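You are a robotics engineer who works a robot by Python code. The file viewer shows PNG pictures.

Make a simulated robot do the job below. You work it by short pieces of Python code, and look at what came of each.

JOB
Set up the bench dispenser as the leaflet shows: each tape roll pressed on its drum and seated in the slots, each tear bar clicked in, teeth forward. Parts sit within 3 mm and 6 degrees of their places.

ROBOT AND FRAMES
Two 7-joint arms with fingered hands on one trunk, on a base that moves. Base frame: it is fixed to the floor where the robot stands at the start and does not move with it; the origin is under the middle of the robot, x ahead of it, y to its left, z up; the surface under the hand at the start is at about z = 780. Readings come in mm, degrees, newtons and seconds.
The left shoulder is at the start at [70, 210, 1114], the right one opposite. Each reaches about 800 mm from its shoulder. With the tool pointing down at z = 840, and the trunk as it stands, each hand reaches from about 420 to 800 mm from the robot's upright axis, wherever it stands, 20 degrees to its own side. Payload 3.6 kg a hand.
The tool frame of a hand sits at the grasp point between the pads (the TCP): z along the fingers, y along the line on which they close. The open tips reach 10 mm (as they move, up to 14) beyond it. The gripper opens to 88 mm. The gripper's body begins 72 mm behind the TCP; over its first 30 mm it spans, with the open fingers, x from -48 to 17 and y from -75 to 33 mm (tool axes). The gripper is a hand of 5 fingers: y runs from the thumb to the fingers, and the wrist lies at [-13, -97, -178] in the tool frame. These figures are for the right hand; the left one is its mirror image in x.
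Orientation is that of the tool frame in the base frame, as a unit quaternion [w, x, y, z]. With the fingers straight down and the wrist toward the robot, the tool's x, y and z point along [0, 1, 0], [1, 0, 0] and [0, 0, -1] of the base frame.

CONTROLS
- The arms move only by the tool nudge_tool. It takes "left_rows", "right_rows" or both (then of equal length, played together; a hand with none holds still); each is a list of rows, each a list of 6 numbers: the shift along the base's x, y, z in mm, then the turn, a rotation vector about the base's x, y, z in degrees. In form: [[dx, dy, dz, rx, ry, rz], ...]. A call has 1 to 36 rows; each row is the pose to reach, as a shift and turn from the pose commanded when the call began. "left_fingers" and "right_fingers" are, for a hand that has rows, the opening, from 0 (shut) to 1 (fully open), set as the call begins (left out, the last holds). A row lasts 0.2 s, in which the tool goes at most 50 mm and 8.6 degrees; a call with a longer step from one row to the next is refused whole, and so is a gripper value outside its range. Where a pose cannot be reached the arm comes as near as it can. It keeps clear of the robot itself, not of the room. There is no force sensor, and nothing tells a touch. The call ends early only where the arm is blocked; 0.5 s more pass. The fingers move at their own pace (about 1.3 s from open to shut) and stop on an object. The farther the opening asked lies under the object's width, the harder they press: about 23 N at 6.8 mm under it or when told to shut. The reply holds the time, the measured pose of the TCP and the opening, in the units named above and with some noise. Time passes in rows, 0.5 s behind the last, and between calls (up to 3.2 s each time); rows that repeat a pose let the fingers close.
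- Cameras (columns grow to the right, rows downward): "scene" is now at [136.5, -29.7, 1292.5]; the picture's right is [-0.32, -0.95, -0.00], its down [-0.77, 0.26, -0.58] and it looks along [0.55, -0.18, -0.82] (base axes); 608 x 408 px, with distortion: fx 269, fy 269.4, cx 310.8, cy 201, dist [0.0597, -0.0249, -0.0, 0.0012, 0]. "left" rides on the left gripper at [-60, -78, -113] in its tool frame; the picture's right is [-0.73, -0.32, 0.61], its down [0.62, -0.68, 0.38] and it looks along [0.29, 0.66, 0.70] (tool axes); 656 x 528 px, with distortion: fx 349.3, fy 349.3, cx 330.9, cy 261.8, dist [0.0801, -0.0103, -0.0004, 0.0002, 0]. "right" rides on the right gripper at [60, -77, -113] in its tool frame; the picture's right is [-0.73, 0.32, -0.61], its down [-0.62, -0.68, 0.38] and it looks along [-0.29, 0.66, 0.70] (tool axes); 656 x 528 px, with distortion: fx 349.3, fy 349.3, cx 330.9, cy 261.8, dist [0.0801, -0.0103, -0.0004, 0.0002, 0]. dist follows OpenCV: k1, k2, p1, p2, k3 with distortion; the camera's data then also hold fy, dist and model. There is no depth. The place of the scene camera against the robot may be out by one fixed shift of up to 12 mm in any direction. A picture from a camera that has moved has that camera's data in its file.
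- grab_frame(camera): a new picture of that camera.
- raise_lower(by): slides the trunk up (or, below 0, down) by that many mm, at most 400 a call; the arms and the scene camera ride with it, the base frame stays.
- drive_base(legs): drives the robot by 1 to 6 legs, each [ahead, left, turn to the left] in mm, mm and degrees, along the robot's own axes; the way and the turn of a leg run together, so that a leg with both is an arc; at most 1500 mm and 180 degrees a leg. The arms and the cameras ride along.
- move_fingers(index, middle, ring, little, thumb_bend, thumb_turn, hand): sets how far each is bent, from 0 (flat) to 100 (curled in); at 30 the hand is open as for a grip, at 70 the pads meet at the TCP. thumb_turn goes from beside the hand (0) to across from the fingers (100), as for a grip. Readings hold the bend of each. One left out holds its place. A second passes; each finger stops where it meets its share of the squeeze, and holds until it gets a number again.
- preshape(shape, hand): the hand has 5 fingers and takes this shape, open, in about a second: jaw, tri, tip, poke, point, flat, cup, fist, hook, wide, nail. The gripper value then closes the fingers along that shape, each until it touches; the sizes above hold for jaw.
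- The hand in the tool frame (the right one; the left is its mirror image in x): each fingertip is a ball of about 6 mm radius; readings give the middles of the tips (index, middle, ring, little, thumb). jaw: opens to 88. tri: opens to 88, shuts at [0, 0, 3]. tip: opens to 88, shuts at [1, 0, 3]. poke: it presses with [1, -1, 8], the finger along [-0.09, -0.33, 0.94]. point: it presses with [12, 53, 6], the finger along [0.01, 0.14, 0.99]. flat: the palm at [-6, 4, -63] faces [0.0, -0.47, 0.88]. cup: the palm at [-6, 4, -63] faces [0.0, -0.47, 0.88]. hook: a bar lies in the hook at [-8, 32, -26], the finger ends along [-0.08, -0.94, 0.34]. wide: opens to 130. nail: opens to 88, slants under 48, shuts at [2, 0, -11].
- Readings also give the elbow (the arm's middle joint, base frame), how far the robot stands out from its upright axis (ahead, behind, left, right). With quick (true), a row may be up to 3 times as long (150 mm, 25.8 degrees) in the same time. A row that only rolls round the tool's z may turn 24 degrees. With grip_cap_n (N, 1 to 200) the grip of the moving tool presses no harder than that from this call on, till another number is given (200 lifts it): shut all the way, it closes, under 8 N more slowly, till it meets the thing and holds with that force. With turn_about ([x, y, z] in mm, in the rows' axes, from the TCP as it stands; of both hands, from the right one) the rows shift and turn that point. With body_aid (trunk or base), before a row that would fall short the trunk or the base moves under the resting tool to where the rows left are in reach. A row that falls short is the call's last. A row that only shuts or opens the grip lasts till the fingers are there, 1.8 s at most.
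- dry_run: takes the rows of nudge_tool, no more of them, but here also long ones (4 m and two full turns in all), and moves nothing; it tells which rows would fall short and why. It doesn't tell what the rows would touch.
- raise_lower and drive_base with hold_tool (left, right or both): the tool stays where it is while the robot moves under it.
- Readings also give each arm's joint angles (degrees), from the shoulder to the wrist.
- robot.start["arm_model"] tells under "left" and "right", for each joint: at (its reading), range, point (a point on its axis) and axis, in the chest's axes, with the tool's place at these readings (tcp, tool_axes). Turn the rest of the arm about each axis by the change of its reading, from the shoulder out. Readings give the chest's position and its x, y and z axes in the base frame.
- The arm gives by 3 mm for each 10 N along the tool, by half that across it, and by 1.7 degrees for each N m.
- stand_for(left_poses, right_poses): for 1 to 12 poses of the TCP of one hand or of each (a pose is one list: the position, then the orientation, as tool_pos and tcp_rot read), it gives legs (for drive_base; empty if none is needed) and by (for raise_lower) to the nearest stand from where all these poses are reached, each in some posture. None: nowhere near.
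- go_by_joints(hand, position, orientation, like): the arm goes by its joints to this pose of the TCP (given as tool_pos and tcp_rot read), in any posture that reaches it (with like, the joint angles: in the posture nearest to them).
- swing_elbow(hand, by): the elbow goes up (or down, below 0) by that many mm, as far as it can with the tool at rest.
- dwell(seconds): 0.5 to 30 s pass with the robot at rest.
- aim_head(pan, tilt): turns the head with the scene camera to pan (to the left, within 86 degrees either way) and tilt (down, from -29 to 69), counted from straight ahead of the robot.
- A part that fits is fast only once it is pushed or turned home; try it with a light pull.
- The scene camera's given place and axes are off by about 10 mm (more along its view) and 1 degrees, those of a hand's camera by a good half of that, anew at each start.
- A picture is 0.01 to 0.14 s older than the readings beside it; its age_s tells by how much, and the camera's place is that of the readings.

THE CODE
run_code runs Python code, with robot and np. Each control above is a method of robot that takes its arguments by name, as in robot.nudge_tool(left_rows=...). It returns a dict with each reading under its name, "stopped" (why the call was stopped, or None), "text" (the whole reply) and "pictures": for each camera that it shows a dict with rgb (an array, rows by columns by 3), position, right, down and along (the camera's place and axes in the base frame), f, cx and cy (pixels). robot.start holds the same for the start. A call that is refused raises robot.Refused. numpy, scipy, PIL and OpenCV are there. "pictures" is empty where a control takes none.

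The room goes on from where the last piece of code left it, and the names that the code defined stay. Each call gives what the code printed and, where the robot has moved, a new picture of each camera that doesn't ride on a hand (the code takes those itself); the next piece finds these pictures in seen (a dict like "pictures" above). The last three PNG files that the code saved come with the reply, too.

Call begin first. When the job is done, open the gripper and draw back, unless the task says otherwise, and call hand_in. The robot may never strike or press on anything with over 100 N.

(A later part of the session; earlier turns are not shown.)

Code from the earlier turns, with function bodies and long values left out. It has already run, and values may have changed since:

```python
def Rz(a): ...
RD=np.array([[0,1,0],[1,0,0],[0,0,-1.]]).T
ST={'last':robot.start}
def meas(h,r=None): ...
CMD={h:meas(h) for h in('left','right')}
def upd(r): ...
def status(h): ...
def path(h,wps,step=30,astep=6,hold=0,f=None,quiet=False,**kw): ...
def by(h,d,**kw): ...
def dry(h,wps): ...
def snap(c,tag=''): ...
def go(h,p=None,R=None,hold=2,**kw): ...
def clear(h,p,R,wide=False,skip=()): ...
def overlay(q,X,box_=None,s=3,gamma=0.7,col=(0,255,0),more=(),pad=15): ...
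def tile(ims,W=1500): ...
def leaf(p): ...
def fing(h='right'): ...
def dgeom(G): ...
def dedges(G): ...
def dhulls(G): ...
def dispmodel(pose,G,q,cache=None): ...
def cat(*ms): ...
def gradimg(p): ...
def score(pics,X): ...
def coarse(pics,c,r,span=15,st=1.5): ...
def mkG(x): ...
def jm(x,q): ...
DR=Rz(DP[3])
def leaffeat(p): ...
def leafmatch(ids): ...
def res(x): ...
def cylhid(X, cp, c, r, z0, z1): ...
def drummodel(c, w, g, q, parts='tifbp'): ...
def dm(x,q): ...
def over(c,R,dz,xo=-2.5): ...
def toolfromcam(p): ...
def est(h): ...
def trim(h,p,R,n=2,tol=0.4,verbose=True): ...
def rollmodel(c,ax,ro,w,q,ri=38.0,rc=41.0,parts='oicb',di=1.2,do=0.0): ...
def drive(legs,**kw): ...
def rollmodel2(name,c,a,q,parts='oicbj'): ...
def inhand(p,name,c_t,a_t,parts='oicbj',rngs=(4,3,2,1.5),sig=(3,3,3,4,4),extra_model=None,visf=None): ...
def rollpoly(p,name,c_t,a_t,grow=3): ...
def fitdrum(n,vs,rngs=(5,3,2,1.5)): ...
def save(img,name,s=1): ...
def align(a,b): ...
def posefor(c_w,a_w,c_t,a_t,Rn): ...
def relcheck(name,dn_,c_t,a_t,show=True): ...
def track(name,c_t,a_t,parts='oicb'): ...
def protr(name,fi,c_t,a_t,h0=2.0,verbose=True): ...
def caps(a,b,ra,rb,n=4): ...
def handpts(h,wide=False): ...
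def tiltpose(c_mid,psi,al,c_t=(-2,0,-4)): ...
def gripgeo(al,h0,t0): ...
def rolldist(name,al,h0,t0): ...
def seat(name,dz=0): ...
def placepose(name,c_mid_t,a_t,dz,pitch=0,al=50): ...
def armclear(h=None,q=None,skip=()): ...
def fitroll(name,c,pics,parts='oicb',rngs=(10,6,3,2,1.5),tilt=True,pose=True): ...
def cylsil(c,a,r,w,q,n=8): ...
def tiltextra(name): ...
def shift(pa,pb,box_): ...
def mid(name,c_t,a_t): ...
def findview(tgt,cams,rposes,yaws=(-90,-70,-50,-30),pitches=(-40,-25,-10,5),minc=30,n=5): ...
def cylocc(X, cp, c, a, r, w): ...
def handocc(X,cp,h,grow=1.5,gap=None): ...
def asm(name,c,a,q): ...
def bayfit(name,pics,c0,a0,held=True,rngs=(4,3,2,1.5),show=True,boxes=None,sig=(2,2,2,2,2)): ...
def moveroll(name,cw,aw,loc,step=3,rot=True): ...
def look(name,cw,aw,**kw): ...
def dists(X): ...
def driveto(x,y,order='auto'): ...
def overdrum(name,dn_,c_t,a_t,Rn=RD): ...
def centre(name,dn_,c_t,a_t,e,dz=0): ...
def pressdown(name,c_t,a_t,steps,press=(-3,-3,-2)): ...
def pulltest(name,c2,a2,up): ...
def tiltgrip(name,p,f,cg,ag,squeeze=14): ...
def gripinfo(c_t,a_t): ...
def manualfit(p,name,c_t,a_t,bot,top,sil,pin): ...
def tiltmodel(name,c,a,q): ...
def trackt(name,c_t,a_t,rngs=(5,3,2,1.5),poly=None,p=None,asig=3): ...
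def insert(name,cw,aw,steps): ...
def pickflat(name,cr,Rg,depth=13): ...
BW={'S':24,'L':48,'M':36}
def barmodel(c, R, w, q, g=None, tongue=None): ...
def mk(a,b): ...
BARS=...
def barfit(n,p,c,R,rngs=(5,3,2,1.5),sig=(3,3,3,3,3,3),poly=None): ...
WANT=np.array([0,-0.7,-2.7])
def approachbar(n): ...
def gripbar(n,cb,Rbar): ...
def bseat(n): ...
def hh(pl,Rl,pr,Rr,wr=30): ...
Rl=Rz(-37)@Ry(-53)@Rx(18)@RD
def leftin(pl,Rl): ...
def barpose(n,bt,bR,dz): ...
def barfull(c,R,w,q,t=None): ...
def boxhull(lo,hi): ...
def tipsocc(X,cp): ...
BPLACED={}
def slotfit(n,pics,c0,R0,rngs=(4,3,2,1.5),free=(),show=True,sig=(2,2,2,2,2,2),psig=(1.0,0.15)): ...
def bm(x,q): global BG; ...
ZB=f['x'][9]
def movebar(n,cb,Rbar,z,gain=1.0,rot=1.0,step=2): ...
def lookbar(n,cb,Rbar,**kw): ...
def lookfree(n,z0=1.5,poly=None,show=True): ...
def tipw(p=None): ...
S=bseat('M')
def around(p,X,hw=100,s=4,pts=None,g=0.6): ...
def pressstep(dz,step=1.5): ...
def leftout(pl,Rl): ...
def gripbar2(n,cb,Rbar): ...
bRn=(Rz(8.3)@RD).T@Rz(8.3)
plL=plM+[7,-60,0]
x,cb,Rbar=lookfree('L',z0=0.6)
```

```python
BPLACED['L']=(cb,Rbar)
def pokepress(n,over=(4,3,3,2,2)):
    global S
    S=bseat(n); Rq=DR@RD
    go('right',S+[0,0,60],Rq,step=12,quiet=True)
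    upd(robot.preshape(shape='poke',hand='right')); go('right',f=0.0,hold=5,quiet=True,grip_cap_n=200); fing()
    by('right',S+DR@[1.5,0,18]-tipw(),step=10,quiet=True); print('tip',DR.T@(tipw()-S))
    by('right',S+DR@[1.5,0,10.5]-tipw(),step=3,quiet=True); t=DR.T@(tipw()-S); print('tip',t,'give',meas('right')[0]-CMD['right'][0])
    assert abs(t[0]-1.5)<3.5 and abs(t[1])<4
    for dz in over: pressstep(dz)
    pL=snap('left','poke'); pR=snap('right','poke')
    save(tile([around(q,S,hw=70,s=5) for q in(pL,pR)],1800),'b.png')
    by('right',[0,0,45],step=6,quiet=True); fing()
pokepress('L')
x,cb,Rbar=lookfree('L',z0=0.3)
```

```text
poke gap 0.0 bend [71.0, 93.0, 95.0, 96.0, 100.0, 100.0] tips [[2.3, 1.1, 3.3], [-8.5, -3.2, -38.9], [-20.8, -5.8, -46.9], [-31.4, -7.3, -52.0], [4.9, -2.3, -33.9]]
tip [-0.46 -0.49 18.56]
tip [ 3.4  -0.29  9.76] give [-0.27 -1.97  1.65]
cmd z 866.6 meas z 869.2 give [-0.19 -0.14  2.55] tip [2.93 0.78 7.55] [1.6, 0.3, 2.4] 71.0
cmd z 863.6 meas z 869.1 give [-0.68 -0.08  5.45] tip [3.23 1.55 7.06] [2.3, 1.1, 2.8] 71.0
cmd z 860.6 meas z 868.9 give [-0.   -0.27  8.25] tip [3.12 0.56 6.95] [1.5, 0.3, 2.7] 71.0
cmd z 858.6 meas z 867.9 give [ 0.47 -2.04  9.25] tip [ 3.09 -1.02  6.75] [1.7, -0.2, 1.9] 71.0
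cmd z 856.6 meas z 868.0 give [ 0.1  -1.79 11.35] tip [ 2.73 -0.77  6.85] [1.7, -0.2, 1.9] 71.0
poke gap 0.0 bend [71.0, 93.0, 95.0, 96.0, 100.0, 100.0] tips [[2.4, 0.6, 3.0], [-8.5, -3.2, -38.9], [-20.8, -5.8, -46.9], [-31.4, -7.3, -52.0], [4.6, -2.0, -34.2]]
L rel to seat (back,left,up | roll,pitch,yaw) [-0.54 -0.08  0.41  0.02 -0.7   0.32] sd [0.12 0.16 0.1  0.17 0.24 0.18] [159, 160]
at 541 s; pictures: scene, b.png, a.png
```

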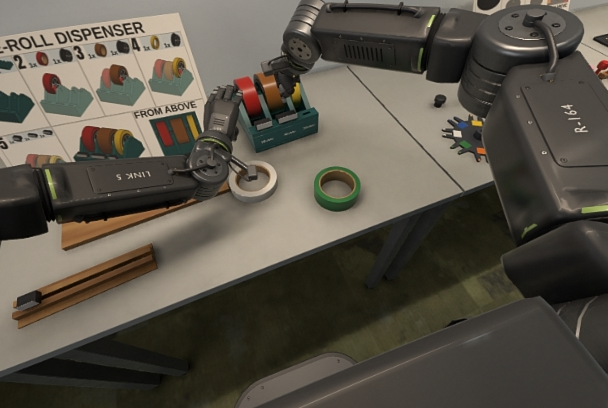

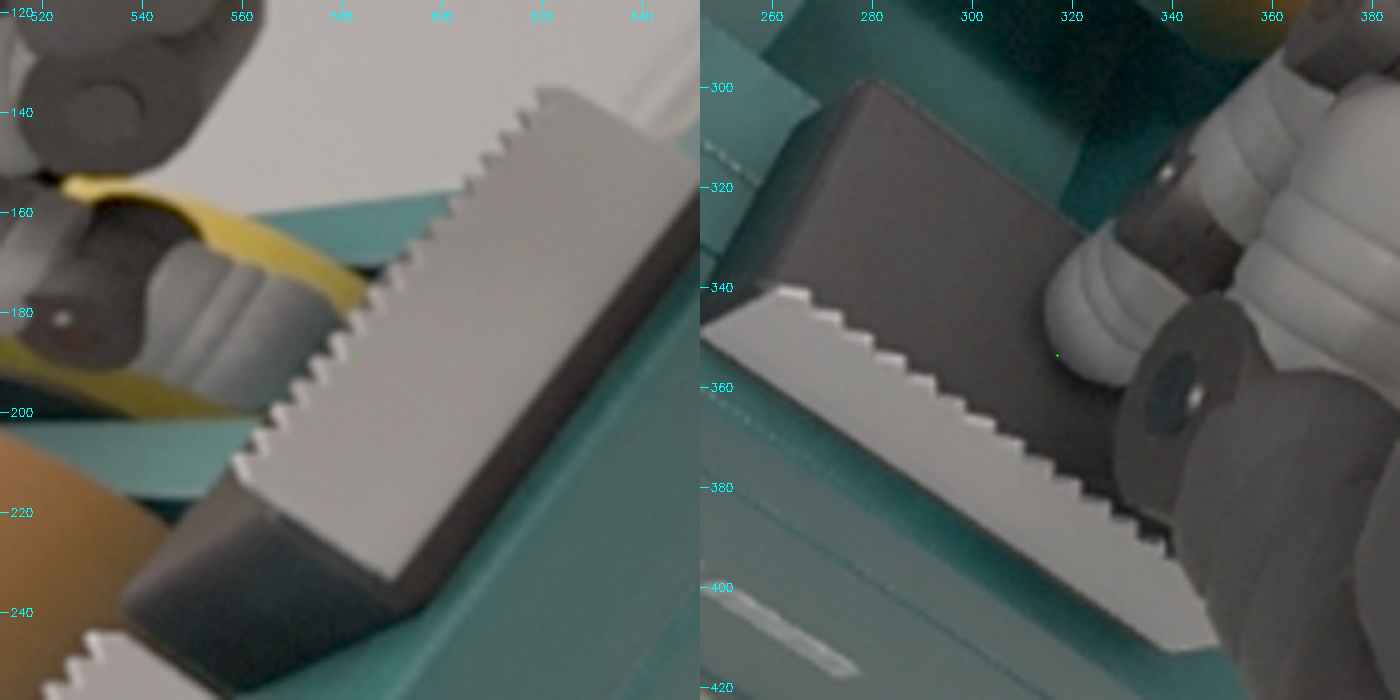

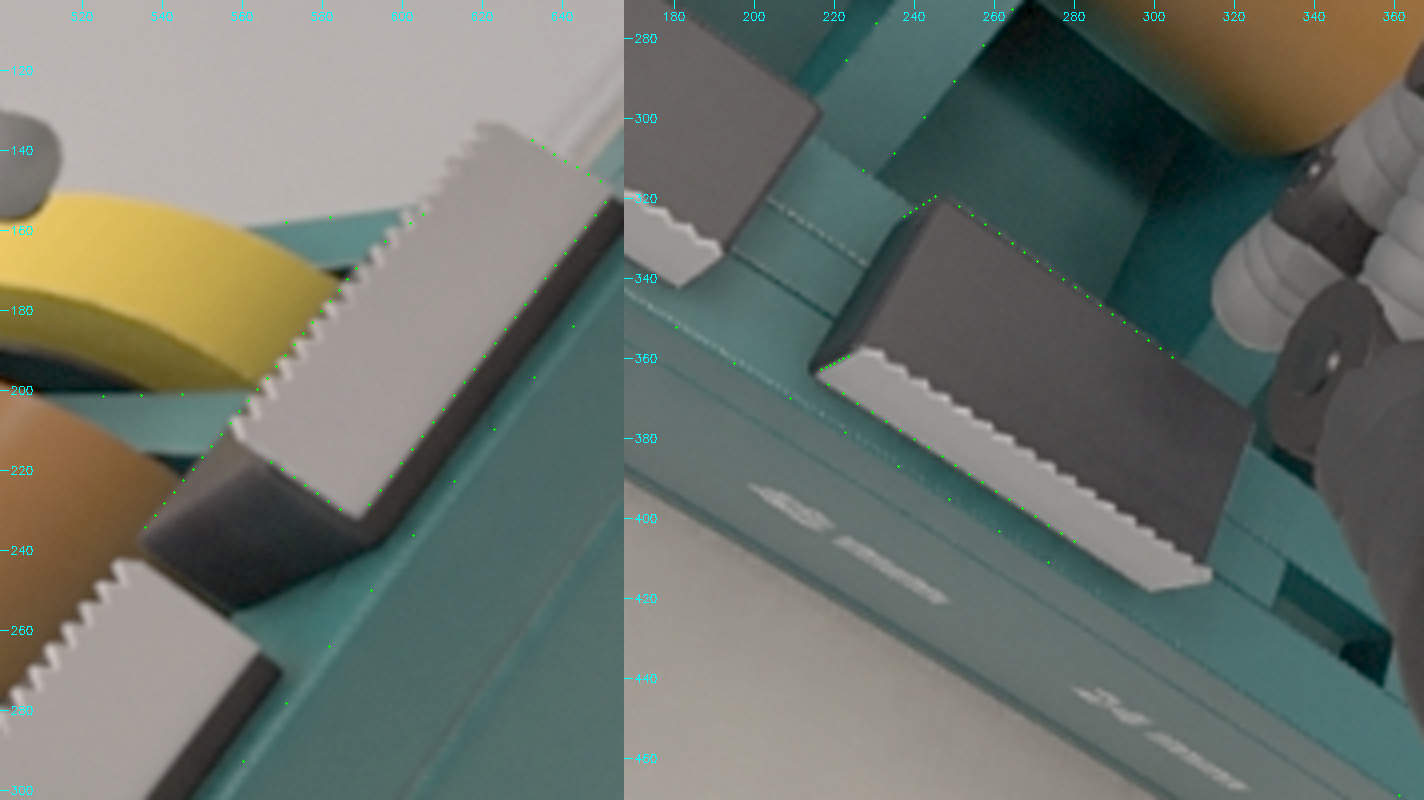

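```python
BPLACED['L']=(cb,Rbar)
def pulltest(n):
    cb,Rbar=BPLACED[n]; Rq=DR@RD
    by('right',[0,0,15],step=10,quiet=True)
    upd(robot.preshape(shape='tri',hand='right')); go('right',f=0.45,hold=3,quiet=True)
    go('right',cb-Rq@WANT+[0,0,20],Rq,step=12,quiet=True)
    p=snap('right','pull'); tp,tR=toolfromcam(p); d=cb-(tp+tR@WANT)
    by('right',d+[0,0,3],step=6,quiet=True)
    p=snap('right','pull'); tp,tR=toolfromcam(p); d=cb-(tp+tR@WANT); print(d); by('right',d*[.7,.7,.9],step=1.5,quiet=True)
    go('right',f=0.0,hold=10,quiet=True,grip_cap_n=5); fing(); z0=meas('right')[0][2]; print('z0',z0)
    for dz in (3,3):
        by('right',[0,0,dz],step=1,quiet=True); p,R=meas('right'); print('hand rose',p[2]-z0,'gap',ST['last']['right_finger_gap'])
        x,cb,Rbar=lookbar(n,cb,Rbar,show=(dz==3),sig=(1,1,3,1,1,1))
    import shutil; shutil.copy('a.png','b.png')
    if x[2]>2.5: print('BAR CAME UP'); return False
    go('right',f=0.45,hold=4,quiet=True,grip_cap_n=9); fing()
    by('right',[0,0,40],step=8,quiet=True)
    x,cb,Rbar=lookfree(n,z0=0.4); BPLACED[n]=(cb,Rbar); return True
print(pulltest('L'))
```

```text
[-0.61 -1.9  -4.89]
tri gap 21.0 bend [62.0, 61.0, 100.0, 100.0, 60.0, 100.0] tips [[6.6, 15.5, 3.1], [-7.5, 15.1, 2.7], [-21.1, -5.4, -53.5], [-31.0, -5.0, -58.2], [0.2, -16.7, 2.1]]
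z0 857.0
hand rose 0.2999999999999545 gap 21.0
L rel to seat (back,left,up | roll,pitch,yaw) [-0.43 -0.07  0.49 -0.13 -0.56  0.35] sd [0.14 0.13 0.15 0.2  0.29 0.16] [141, 154]
hand rose 4.899999999999977 gap 21.0
L rel to seat (back,left,up | roll,pitch,yaw) [-0.56 -0.06  0.54 -0.06 -0.96  0.33] sd [0.14 0.13 0.14 0.18 0.31 0.16] [150, 149]
tri gap 39.1 bend [52.0, 51.0, 95.0, 96.0, 51.0, 100.0] tips [[6.9, 25.2, 3.1], [-8.1, 25.2, 3.3], [-21.1, -6.1, -46.7], [-29.5, -7.1, -52.8], [0.1, -26.1, 2.3]]
L rel to seat (back,left,up | roll,pitch,yaw) [-0.43 -0.06  0.38  0.02 -0.74  0.42] sd [0.12 0.17 0.11 0.17 0.24 0.19] [162, 167]
True
at 558 s; pictures: scene, b.png, a.png
```

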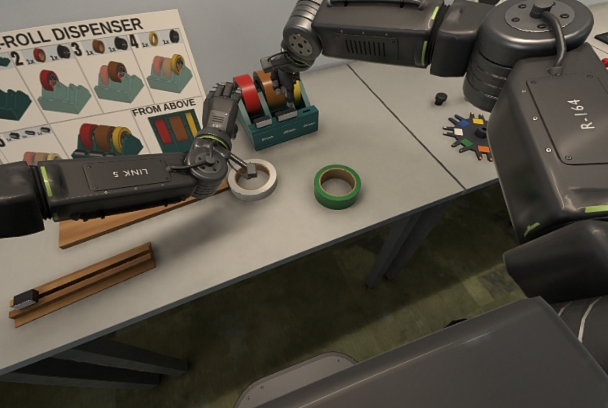

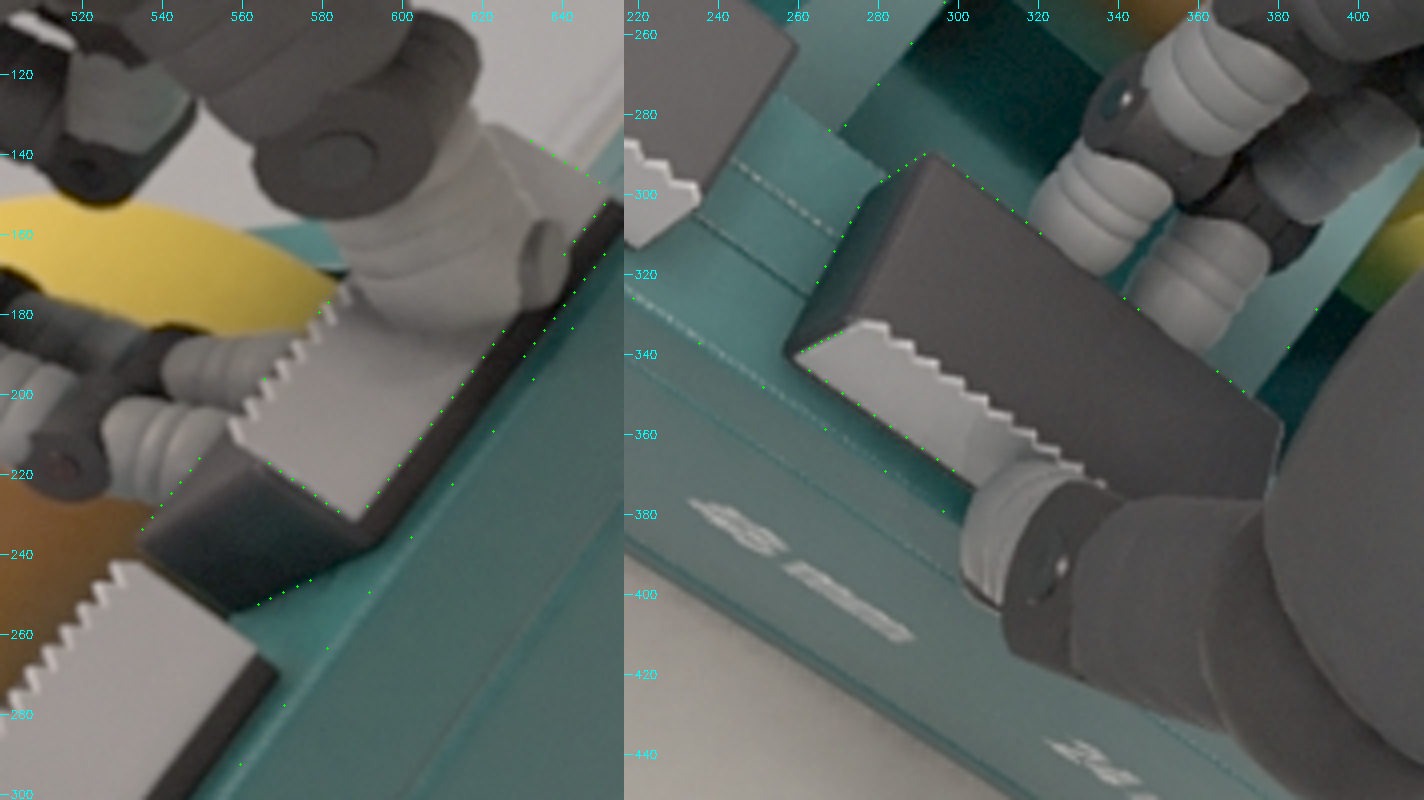

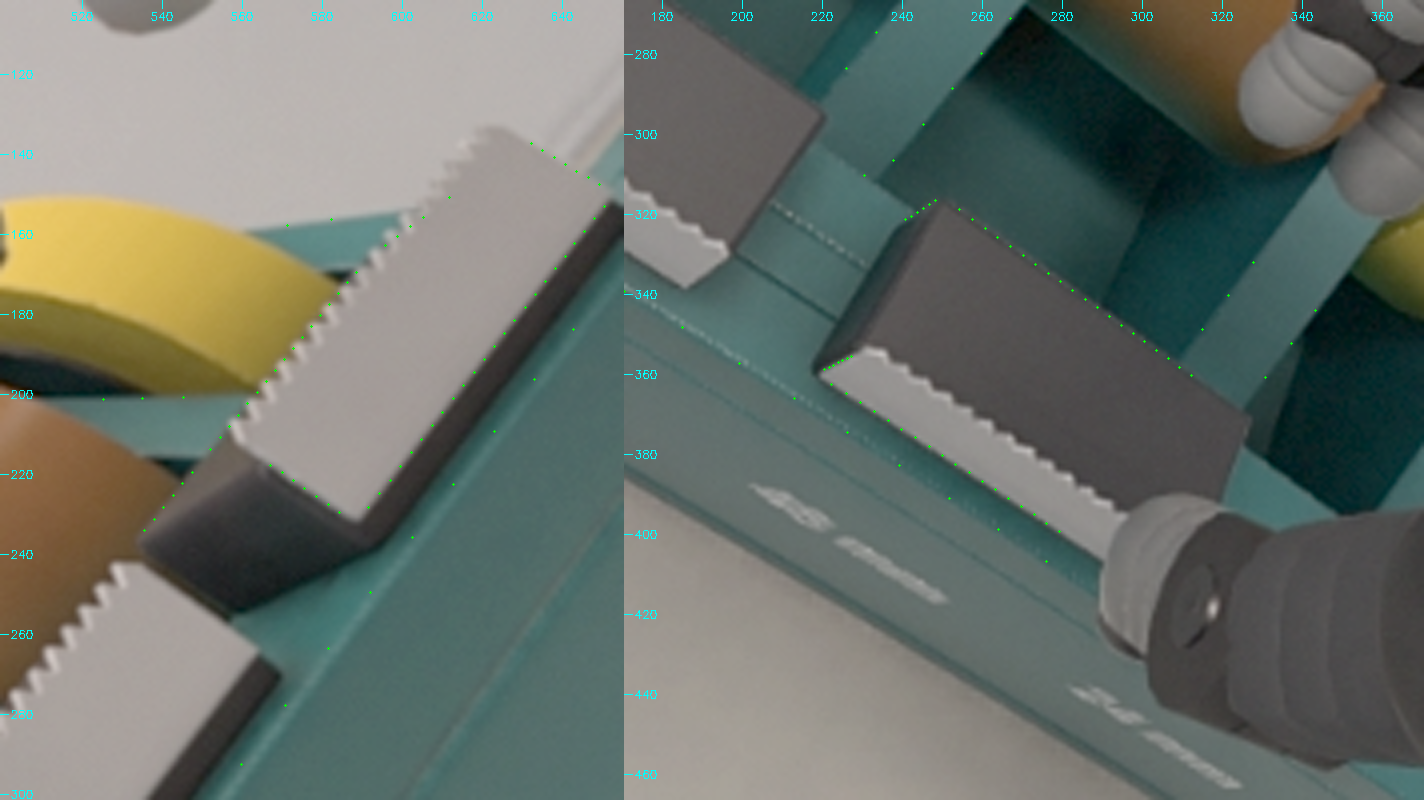

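```python
by('right',[0,0,40],step=20,quiet=True)
leftout(plL,Rl)
driveto(-248,440)
n='S'; c=np.r_[BARS[n][:2],ZB]; Rb=Rz(BARS[n][2])@RD
wps=[(c-Rb@WANT+[0,0,110],Rb),(c-Rb@WANT+[0,0,28],Rb),(c-Rb@WANT,Rb)]
r=dry('right',wps); assert 'every row' in r['text']
path('right',wps[:1],hold=2,step=30)
go('right',*wps[1],f=0.45,step=15,quiet=True)
p=snap('right','over bar'); cb,Rbar,f=barfit(n,p,c,Rz(BARS[n][2]),sig=(3,3,0.1,.1,.1,0.7),rngs=(7,5,3,2,1.5))
save(overlay(f['cams'][0],f['model'](f['x'],f['cams'][0])[0][f['data'][0][0]],(200,240,420,460),s=4),'a.png')
```

```text
('disp', (42.8, 28), 0)
every row is in reach
left fingertips at the last pose, as now bent (base frame): [[416.0, 77.0, 1029.0], [417.0, 91.0, 1028.0], [417.0, 105.0, 1031.0], [415.0, 118.0, 1047.0], [317.0, 82.0, 1029.0]]
t=563.0 left pos [ 367.8   82.  1030.1] err [0.1 1.  0.1] rot err [-0.41 -0.08 -0.16] gap 87.9 J [135.4, 68.2, -117.0, 128.3, 79.9, -73.1, 61.8] stop None
('disp', 301)
base [ -97.3 -154.    -1. ] -> [-250.   453.3    0.3] None
every row is in reach
right fingertips at the last pose, as now bent (base frame): [[344.0, 222.0, 805.0], [346.0, 207.0, 804.0], [316.0, 189.0, 855.0], [316.0, 180.0, 860.0], [293.0, 207.0, 805.0]]
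t=569.3 right pos [317.3 209.9 917.5] err [-0.88 -2.42 -0.12] rot err [-0.24 -0.1  -0.01] gap 39.5 J [102.1, 59.0, -105.7, 106.0, 67.7, -55.6, 47.7] stop None
S world [318.12 212.31 810.32] rot [0.01 0.   8.32] in tool [ 0.88 -0.72 25.04] rel rot [-0.2   0.1  -0.15] sd [0.1  0.1  0.1  0.1  0.1  0.45] 38
at 571 s; pictures: scene, a.png
```

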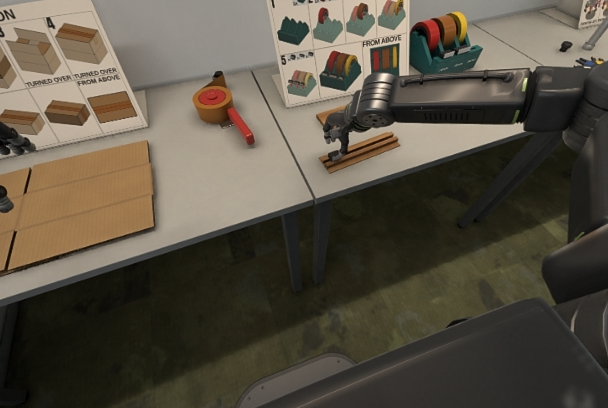

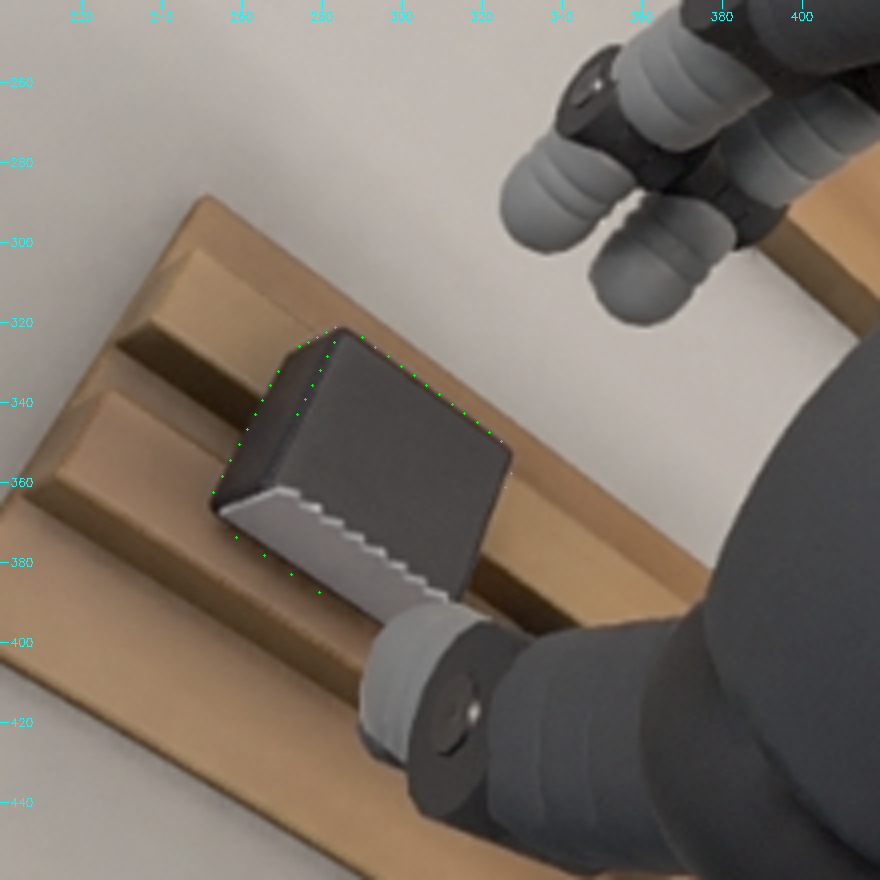

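```python
tp,tR=toolfromcam(p); d=cb-(tp+tR@WANT); by('right',d+[0,0,2],step=6,quiet=True)
for it in range(3):
    p=snap('right','at bar'); c2,R2,f=barfit(n,p,cb,Rbar,sig=(2,2,0.1,.1,.1,0.5),rngs=(5,3,2,1.5))
    tp,tR=toolfromcam(p); d=c2-(tp+tR@WANT); print(d)
    if np.abs(d).max()<1.2: break
    by('right',d*0.7,step=1.5,quiet=True)
cb=c2
save(overlay(f['cams'][0],f['model'](f['x'],f['cams'][0])[0][f['data'][0][0]],(220,240,440,460),s=4),'a.png')
```

```text
S world [319.04 212.08 810.31] rot [0.02 0.   8.3 ] in tool [-1.36  0.66  1.01] rel rot [-0.23  0.   -0.01] sd [0.27 0.08 0.1  0.1  0.1  0.44] 27
[ 1.54 -1.16 -3.7 ]
S world [318.04 211.09 810.31] rot [0.02 0.   8.21] in tool [ 1.07 -0.78 -2.36] rel rot [-0.2   0.1  -0.06] sd [0.21 0.1  0.1  0.1  0.1  0.44] 29
[-0.23  1.05 -0.34]
at 574 s; pictures: scene, a.png
```

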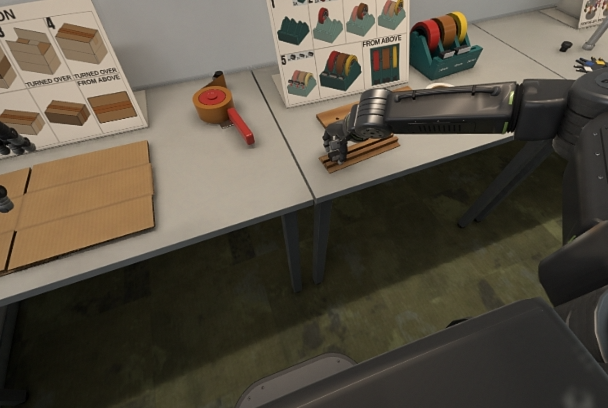

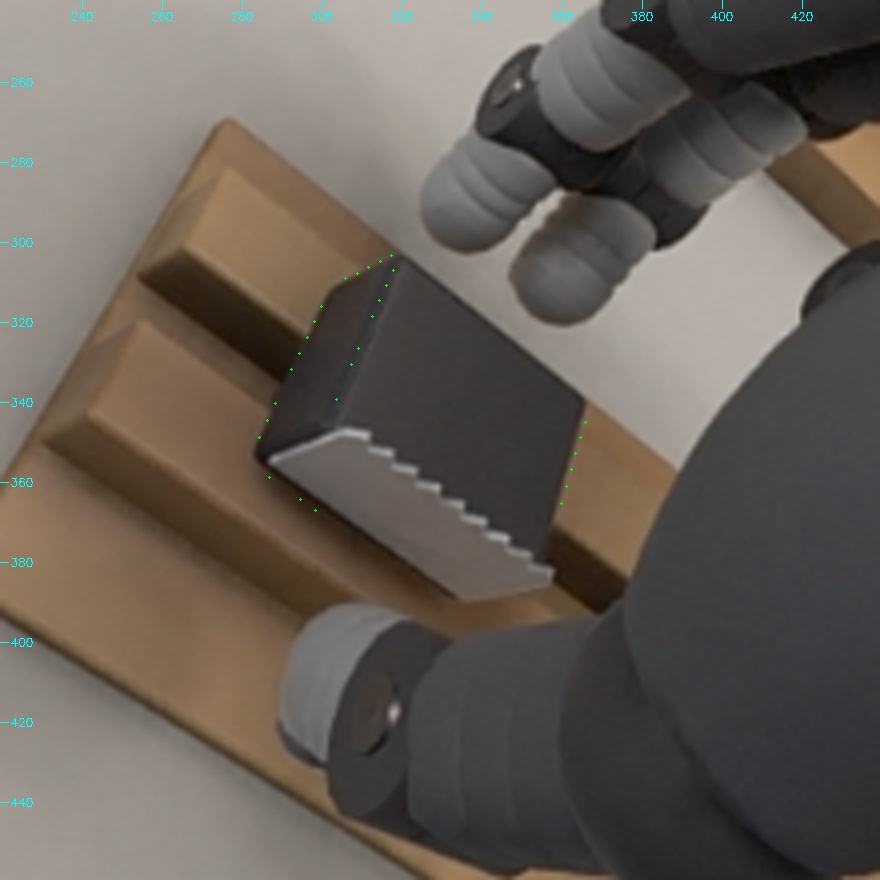

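```python
bt,bR=gripbar2('S',cb,Rz(8.3)); print(bt)
```

```text
tri gap 18.7 bend [63.0, 63.0, 100.0, 100.0, 59.0, 100.0] tips [[7.0, 14.8, 2.9], [-7.3, 13.4, 3.7], [-21.6, -3.8, -54.3], [-31.3, -4.9, -58.4], [1.1, -17.3, 1.3]]
t=576.7 right pos [319.5 210.5 807.8] err [ 0.42 -1.77  0.51] rot err [-0.24 -0.1  -0.01] gap 18.7 J [88.4, 56.0, -108.7, 101.5, 52.6, -44.9, 56.5] stop None
S world [318.45 210.89 810.26] rot [2.94 0.06 8.21] in tool [ 0.41 -0.49 -2.  ] rel rot [-3.11  0.24 -0.06] sd [0.26 0.17 0.37 0.53 1.26 0.8 ] 29
tri gap 18.7 bend [63.0, 63.0, 100.0, 100.0, 59.0, 100.0] tips [[7.0, 14.8, 2.9], [-7.3, 13.4, 3.7], [-21.6, -3.8, -54.3], [-31.3, -4.9, -58.4], [1.1, -17.3, 1.3]]
S world [318.23 210.46 895.59] rot [3.16 0.27 7.74] in tool [ 0.2  -1.17 -1.71] rel rot [-3.31  0.01  0.47] sd [0.3  0.18 0.43 0.61 1.69 0.94] 31
[ 0.2  -1.17 -1.71]
at 580 s; pictures: scene, a.png
```

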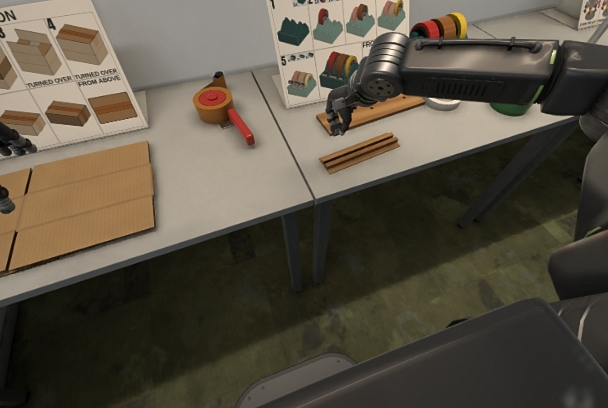

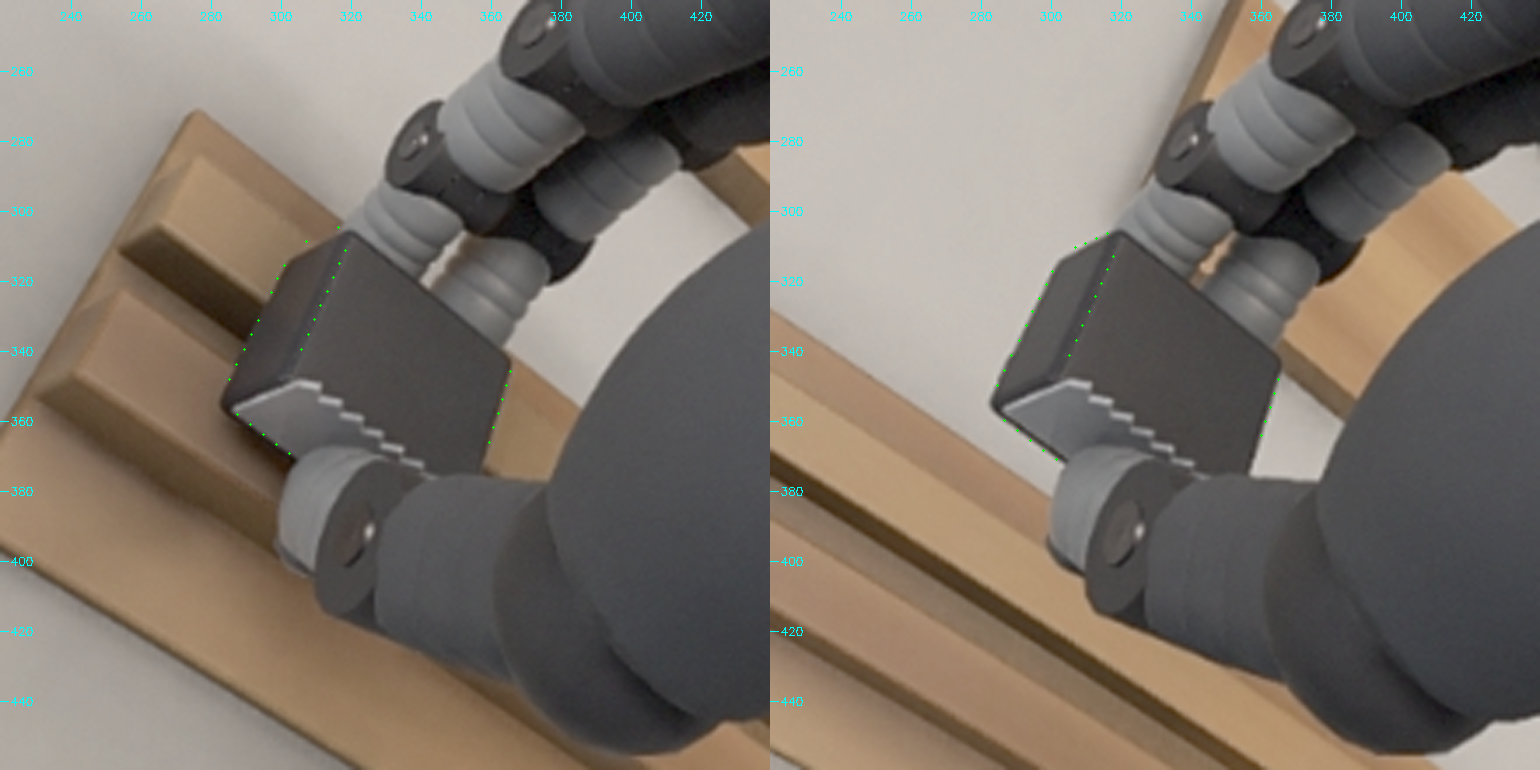

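```python
by('right',[0,0,35],step=15,quiet=True)
driveto(-90,-220); fing()
pr,Rr=barpose('S',bt,bRn,24); print(pr)
r=dry('right',[(pr+[0,0,40],Rr),(pr,Rr),(pr-[0,0,24],Rr)]); assert 'every row' in r['text']
path('right',[(pr+[0,0,45],Rr),(pr+[0,0,10],Rr)],hold=2,step=20)
rposes=[(pr,Rr),(pr-[0,0,24],Rr),(pr+[0,0,40],Rr)]
cams=[(x,y,z) for x in(385,405,425) for y in(-210,-235,-260,-285) for z in(875,890,905)]
out=findview(bseat('S')-[0,0,8],cams,rposes,yaws=(-50,-37,-25),pitches=(-53,-62),minc=28,n=12)
```

```text
base [-250.1  453.2    0.3] -> [ -80.9 -216.1    1.7] None
tri gap 18.1 bend [63.0, 63.0, 100.0, 100.0, 60.0, 100.0] tips [[7.7, 13.1, 3.4], [-7.3, 13.4, 3.7], [-21.2, -4.3, -55.1], [-30.3, -4.7, -60.2], [0.5, -16.8, 3.0]]
[ 590.5  -376.58  881.54]
every row is in reach
right fingertips at the last pose, as now bent (base frame): [[602.0, -367.0, 855.0], [604.0, -382.0, 855.0], [589.0, -398.0, 913.0], [590.0, -408.0, 918.0], [574.0, -378.0, 856.0]]
t=588.3 right pos [ 592.6 -374.3  891.8] err [2.1  2.28 0.26] rot err [-0.31 -0.18  0.29] gap 17.5 J [93.6, 36.3, -101.8, 78.0, 68.5, -52.3, 45.8] stop None
236 32 (405, -235, 890) (-25, -53, -20) [ 548.02 -281.59  874.34] (451, 297) [ 57.  22. -80.  81. -57. -19. 131.]
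238 32 (385, -260, 890) (-25, -53, 0) [ 536.03 -262.98  882.76] (505, 251) [  80.   19. -112.   93.  -30.  -56.  120.]
239 33 (405, -235, 905) (-25, -53, -20) [ 548.02 -281.59  889.34] (463, 318) [ 60.  23. -82.  83. -52. -20. 127.]
250 34 (385, -235, 875) (-25, -62, 0) [ 535.51 -237.74  889.46] (563, 257) [  76.   23. -111.   93.  -45.  -59.  127.]
250 33 (385, -235, 875) (-37, -53, 20) [ 535.75 -227.56  884.5 ] (543, 177) [  84.   21. -118.   97.  -29.  -63.  112.]
252 34 (385, -235, 890) (-37, -53, 20) [ 535.75 -227.56  899.5 ] (565, 192) [  86.   21. -118.   99.  -27.  -63.  111.]
252 31 (385, -235, 890) (-25, -53, 0) [ 536.03 -237.98  882.76] (533, 227) [  79.   24. -111.   96.  -32.  -54.  120.]
252 28 (385, -235, 890) (-25, -53, -20) [ 528.02 -281.59  874.34] (433, 301) [ 60.  24. -87.  87. -54. -24. 131.]
254 30 (405, -210, 905) (-25, -53, -20) [ 548.02 -256.59  889.34] (489, 301) [ 57.  26. -78.  85. -53. -16. 127.]
254 39 (385, -235, 905) (-25, -53, 0) [ 536.03 -237.98  897.76] (550, 246) [  81.   24. -111.   97.  -30.  -54.  119.]
265 34 (385, -210, 875) (-37, -62, 0) [ 531.65 -243.97  889.46] (513, 287) [ 66.  28. -97.  90. -63. -38. 133.]
265 33 (385, -210, 875) (-37, -53, 20) [ 535.75 -202.56  884.5 ] (568, 147) [  83.   26. -117.   99.  -32.  -61.  112.]
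at 588 s; pictures: scene
```

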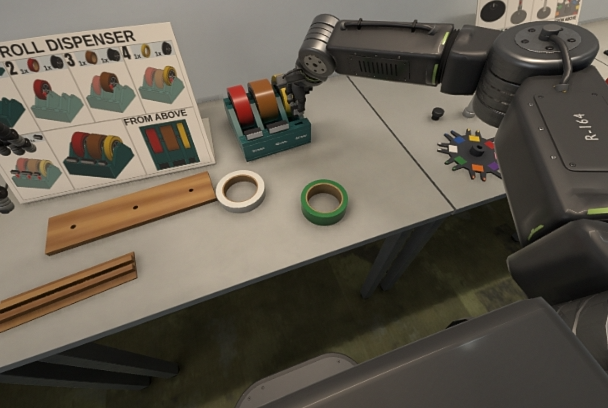

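```python
plS,RlS=out[1][4],out[1][5]
X,r_=handpts('left'); X=X@RlS.T+plS
print([min(np.linalg.norm(X-(bseat(k)+DR@[-11,s*BW[k]/2,0]),axis=1)-r_) for k in 'ML' for s in(-1,0,1)],clear('left',plS,RlS))
leftin(plS,RlS)
go('right',pr,Rr,step=5,quiet=True)
tp,tR=meas('right'); cb=tp+tR@bt; Rbar=tR@bRn
x,cb,Rbar=lookbar('S',cb,Rbar); fing()
```

```text
[np.float64(55.81837411410822), np.float64(50.2859752657901), np.float64(47.702622224249815), np.float64(84.55103212416766), np.float64(68.86217237663482), np.float64(58.46632666062503)] [('white', (32.1, 28)), ('disp', (41.9, 28))]
('white', (32.1, 28), 26) 65.16557403330694
every row is in reach
left fingertips at the last pose, as now bent (base frame): [[561.0, -280.0, 920.0], [568.0, -268.0, 920.0], [572.0, -254.0, 922.0], [565.0, -236.0, 930.0], [509.0, -250.0, 841.0]]
('white', 120)
t=592.1 left pos [ 532.7 -263.7  884.4] err [-3.33 -0.72  1.64] rot err [0.04 0.12 0.28] gap 87.9 J [80.3, 19.5, -112.4, 94.6, -29.6, -56.8, 119.7] stop None
('white', 64)
S rel to seat (back,left,up | roll,pitch,yaw) [-0.61 -0.18 24.56  0.5  -0.33 -1.78] sd [0.21 0.17 0.11 0.5  0.52 0.33] [145, 148]
tri gap 16.6 bend [62.0, 63.0, 100.0, 100.0, 60.0, 100.0] tips [[7.3, 14.4, 4.1], [-8.4, 13.3, 3.6], [-21.2, -4.3, -55.1], [-30.3, -4.7, -60.2], [0.7, -17.0, 2.3]]
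at 593 s; pictures: scene, a.png
```

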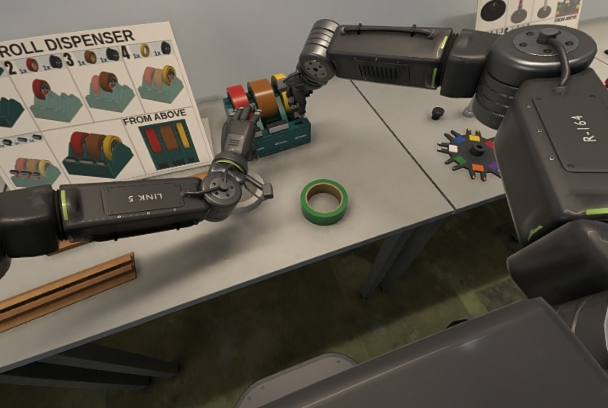

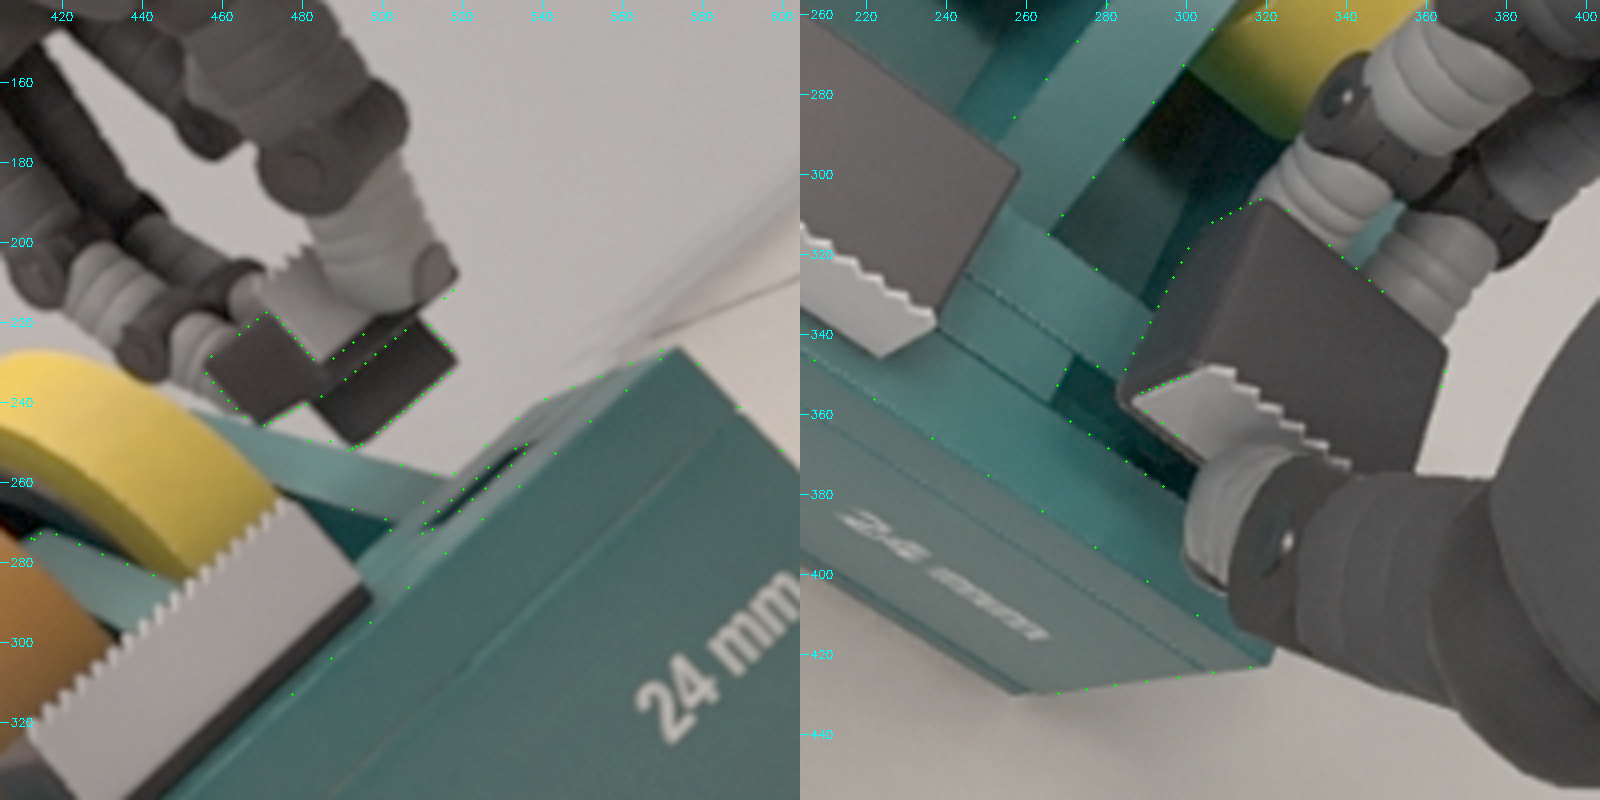

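```python
cb,Rbar=movebar('S',cb,Rbar,16,0.8,0.7); x,cb,Rbar=lookbar('S',cb,Rbar,show=False)
for it in range(5):
    cb,Rbar=movebar('S',cb,Rbar,11.2,0.7,0.4); x,cb,Rbar=lookbar('S',cb,Rbar,show=False)
    e=abs(x[0]+0.5-np.radians(x[4])*23)+abs(np.radians(x[5]))*10; e2=abs(x[1]+np.radians(x[3])*23); print('err',e,e2)
    if e<0.9 and e2<0.9: break
x,cb,Rbar=lookbar('S',cb,Rbar); fing(); status('right')
```

```text
S rel to seat (back,left,up | roll,pitch,yaw) [-1.21  0.28 15.74  0.12 -1.33  1.19] sd [0.2  0.17 0.12 0.48 0.56 0.36] [141, 125]
S rel to seat (back,left,up | roll,pitch,yaw) [-0.76 -0.16 10.97 -0.15 -1.24  1.14] sd [0.21 0.19 0.17 0.52 0.6  0.3 ] [108, 127]
err 0.4377836235946878 0.21762790818859157
S rel to seat (back,left,up | roll,pitch,yaw) [-0.76 -0.19 10.95 -0.12 -1.39  1.1 ] sd [0.21 0.19 0.17 0.51 0.58 0.3 ] [106, 126]
tri gap 16.0 bend [63.0, 63.0, 100.0, 100.0, 61.0, 100.0] tips [[7.0, 13.0, 3.4], [-6.1, 12.9, 4.3], [-21.2, -4.3, -55.1], [-30.3, -4.7, -60.2], [-0.5, -17.7, 3.3]]
t=595.6 right pos [ 591.6 -377.1  868.6] err [ 0.54 -0.55  0.19] rot err [ 0.05 -0.17  0.  ] gap 16.0 J [91.4, 35.8, -101.9, 76.6, 67.9, -50.9, 45.1] stop None
at 596 s; pictures: scene, a.png
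```

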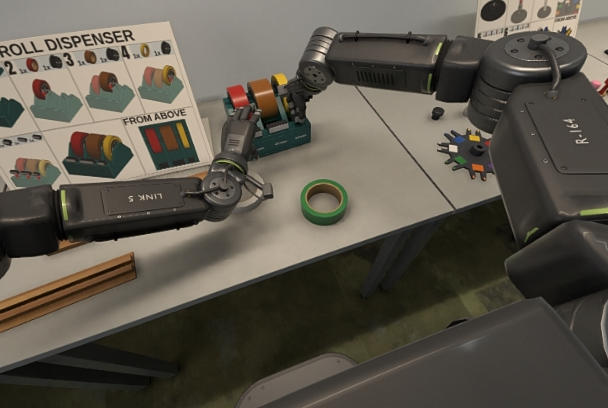

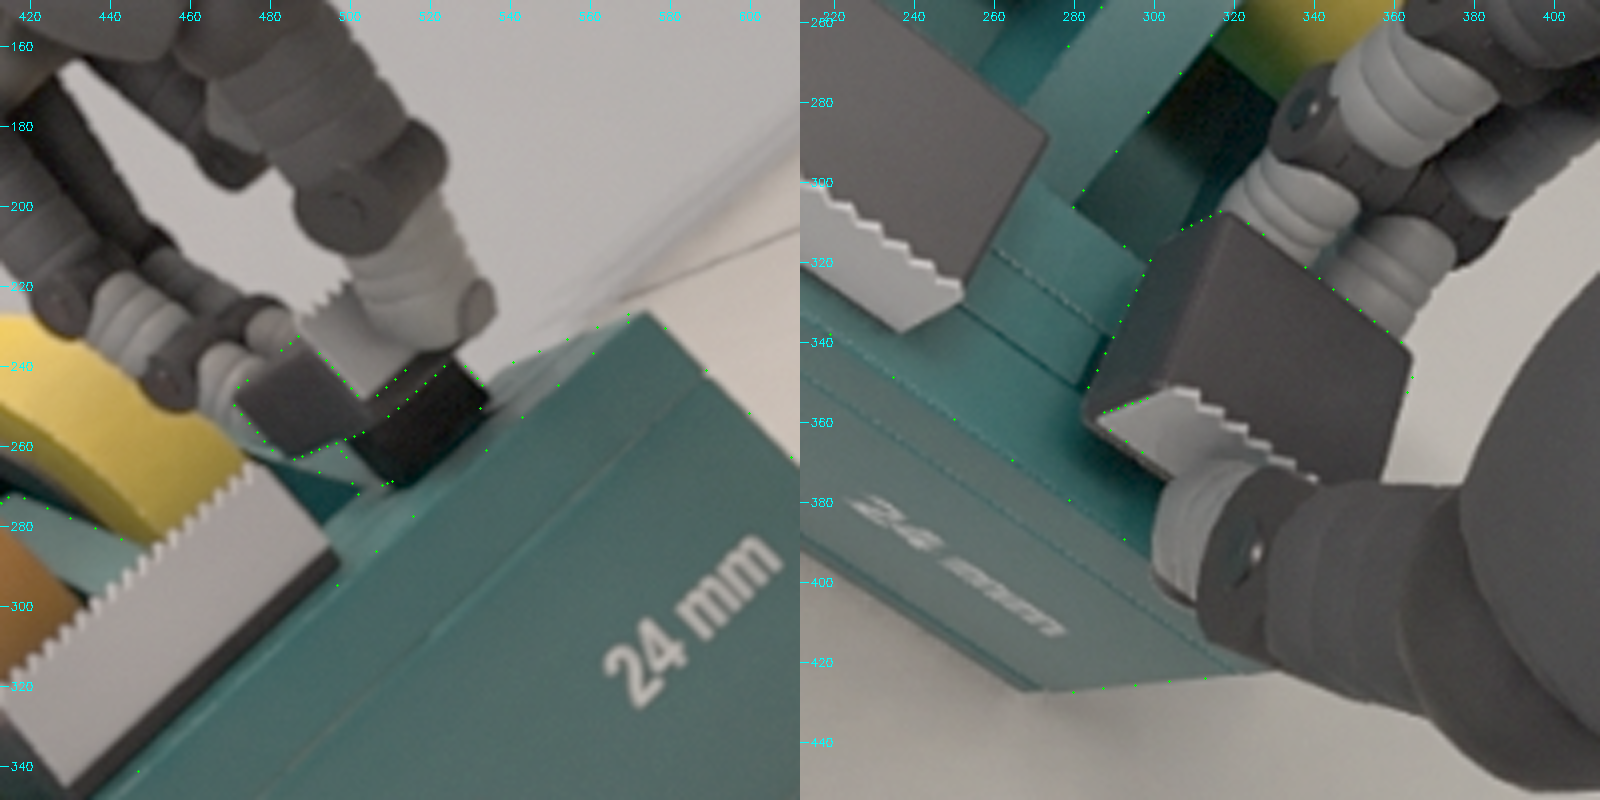

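```python
for z in(7,3.5,1.2):
    cb,Rbar=movebar('S',cb,Rbar,z,0.4,0.15); x,cb,Rbar=lookbar('S',cb,Rbar,sig=(1.5,1.5,2,1.5,1.5,1.5)); status('right')
    if x[2]>z+2: print('not following'); break
fing()
```

```text
S rel to seat (back,left,up | roll,pitch,yaw) [-0.35  0.12  7.74 -0.81 -1.72 -0.06] sd [0.19 0.18 0.16 0.53 0.56 0.32] [106, 126]
t=596.5 right pos [ 592.  -378.3  864.2] err [ 0.85 -1.83 -0.25] rot err [ 0.05 -0.38  0.17] gap 16.3 J [91.2, 35.4, -103.2, 76.2, 67.8, -49.7, 45.7] stop None
S rel to seat (back,left,up | roll,pitch,yaw) [ 0.32 -0.06  1.21 -1.77 -0.77 -0.52] sd [0.23 0.19 0.2  0.61 0.96 0.41] [83, 116]
t=597.6 right pos [ 592.  -376.8  861. ] err [ 0.92 -0.28  0.8 ] rot err [ 0.1  -0.15  0.16] gap 16.4 J [90.6, 35.2, -103.1, 75.6, 68.2, -49.5, 45.3] stop None
S rel to seat (back,left,up | roll,pitch,yaw) [ 1.36 -0.85 -1.36 -3.41 -1.71 -0.2 ] sd [0.34 0.22 0.33 0.8  1.3  0.5 ] [74, 105]
t=598.3 right pos [ 591.9 -376.8  860.8] err [ 1.15 -0.26  0.61] rot err [-0.15 -0.3   0.08] gap 16.4 J [90.6, 35.2, -103.1, 75.7, 68.2, -49.5, 45.3] stop None
tri gap 16.4 bend [63.0, 63.0, 100.0, 100.0, 60.0, 100.0] tips [[7.0, 13.0, 3.4], [-7.0, 12.8, 3.0], [-21.2, -4.3, -55.1], [-30.3, -4.7, -60.2], [-0.5, -17.7, 3.3]]
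at 598 s; pictures: scene, a.png
```

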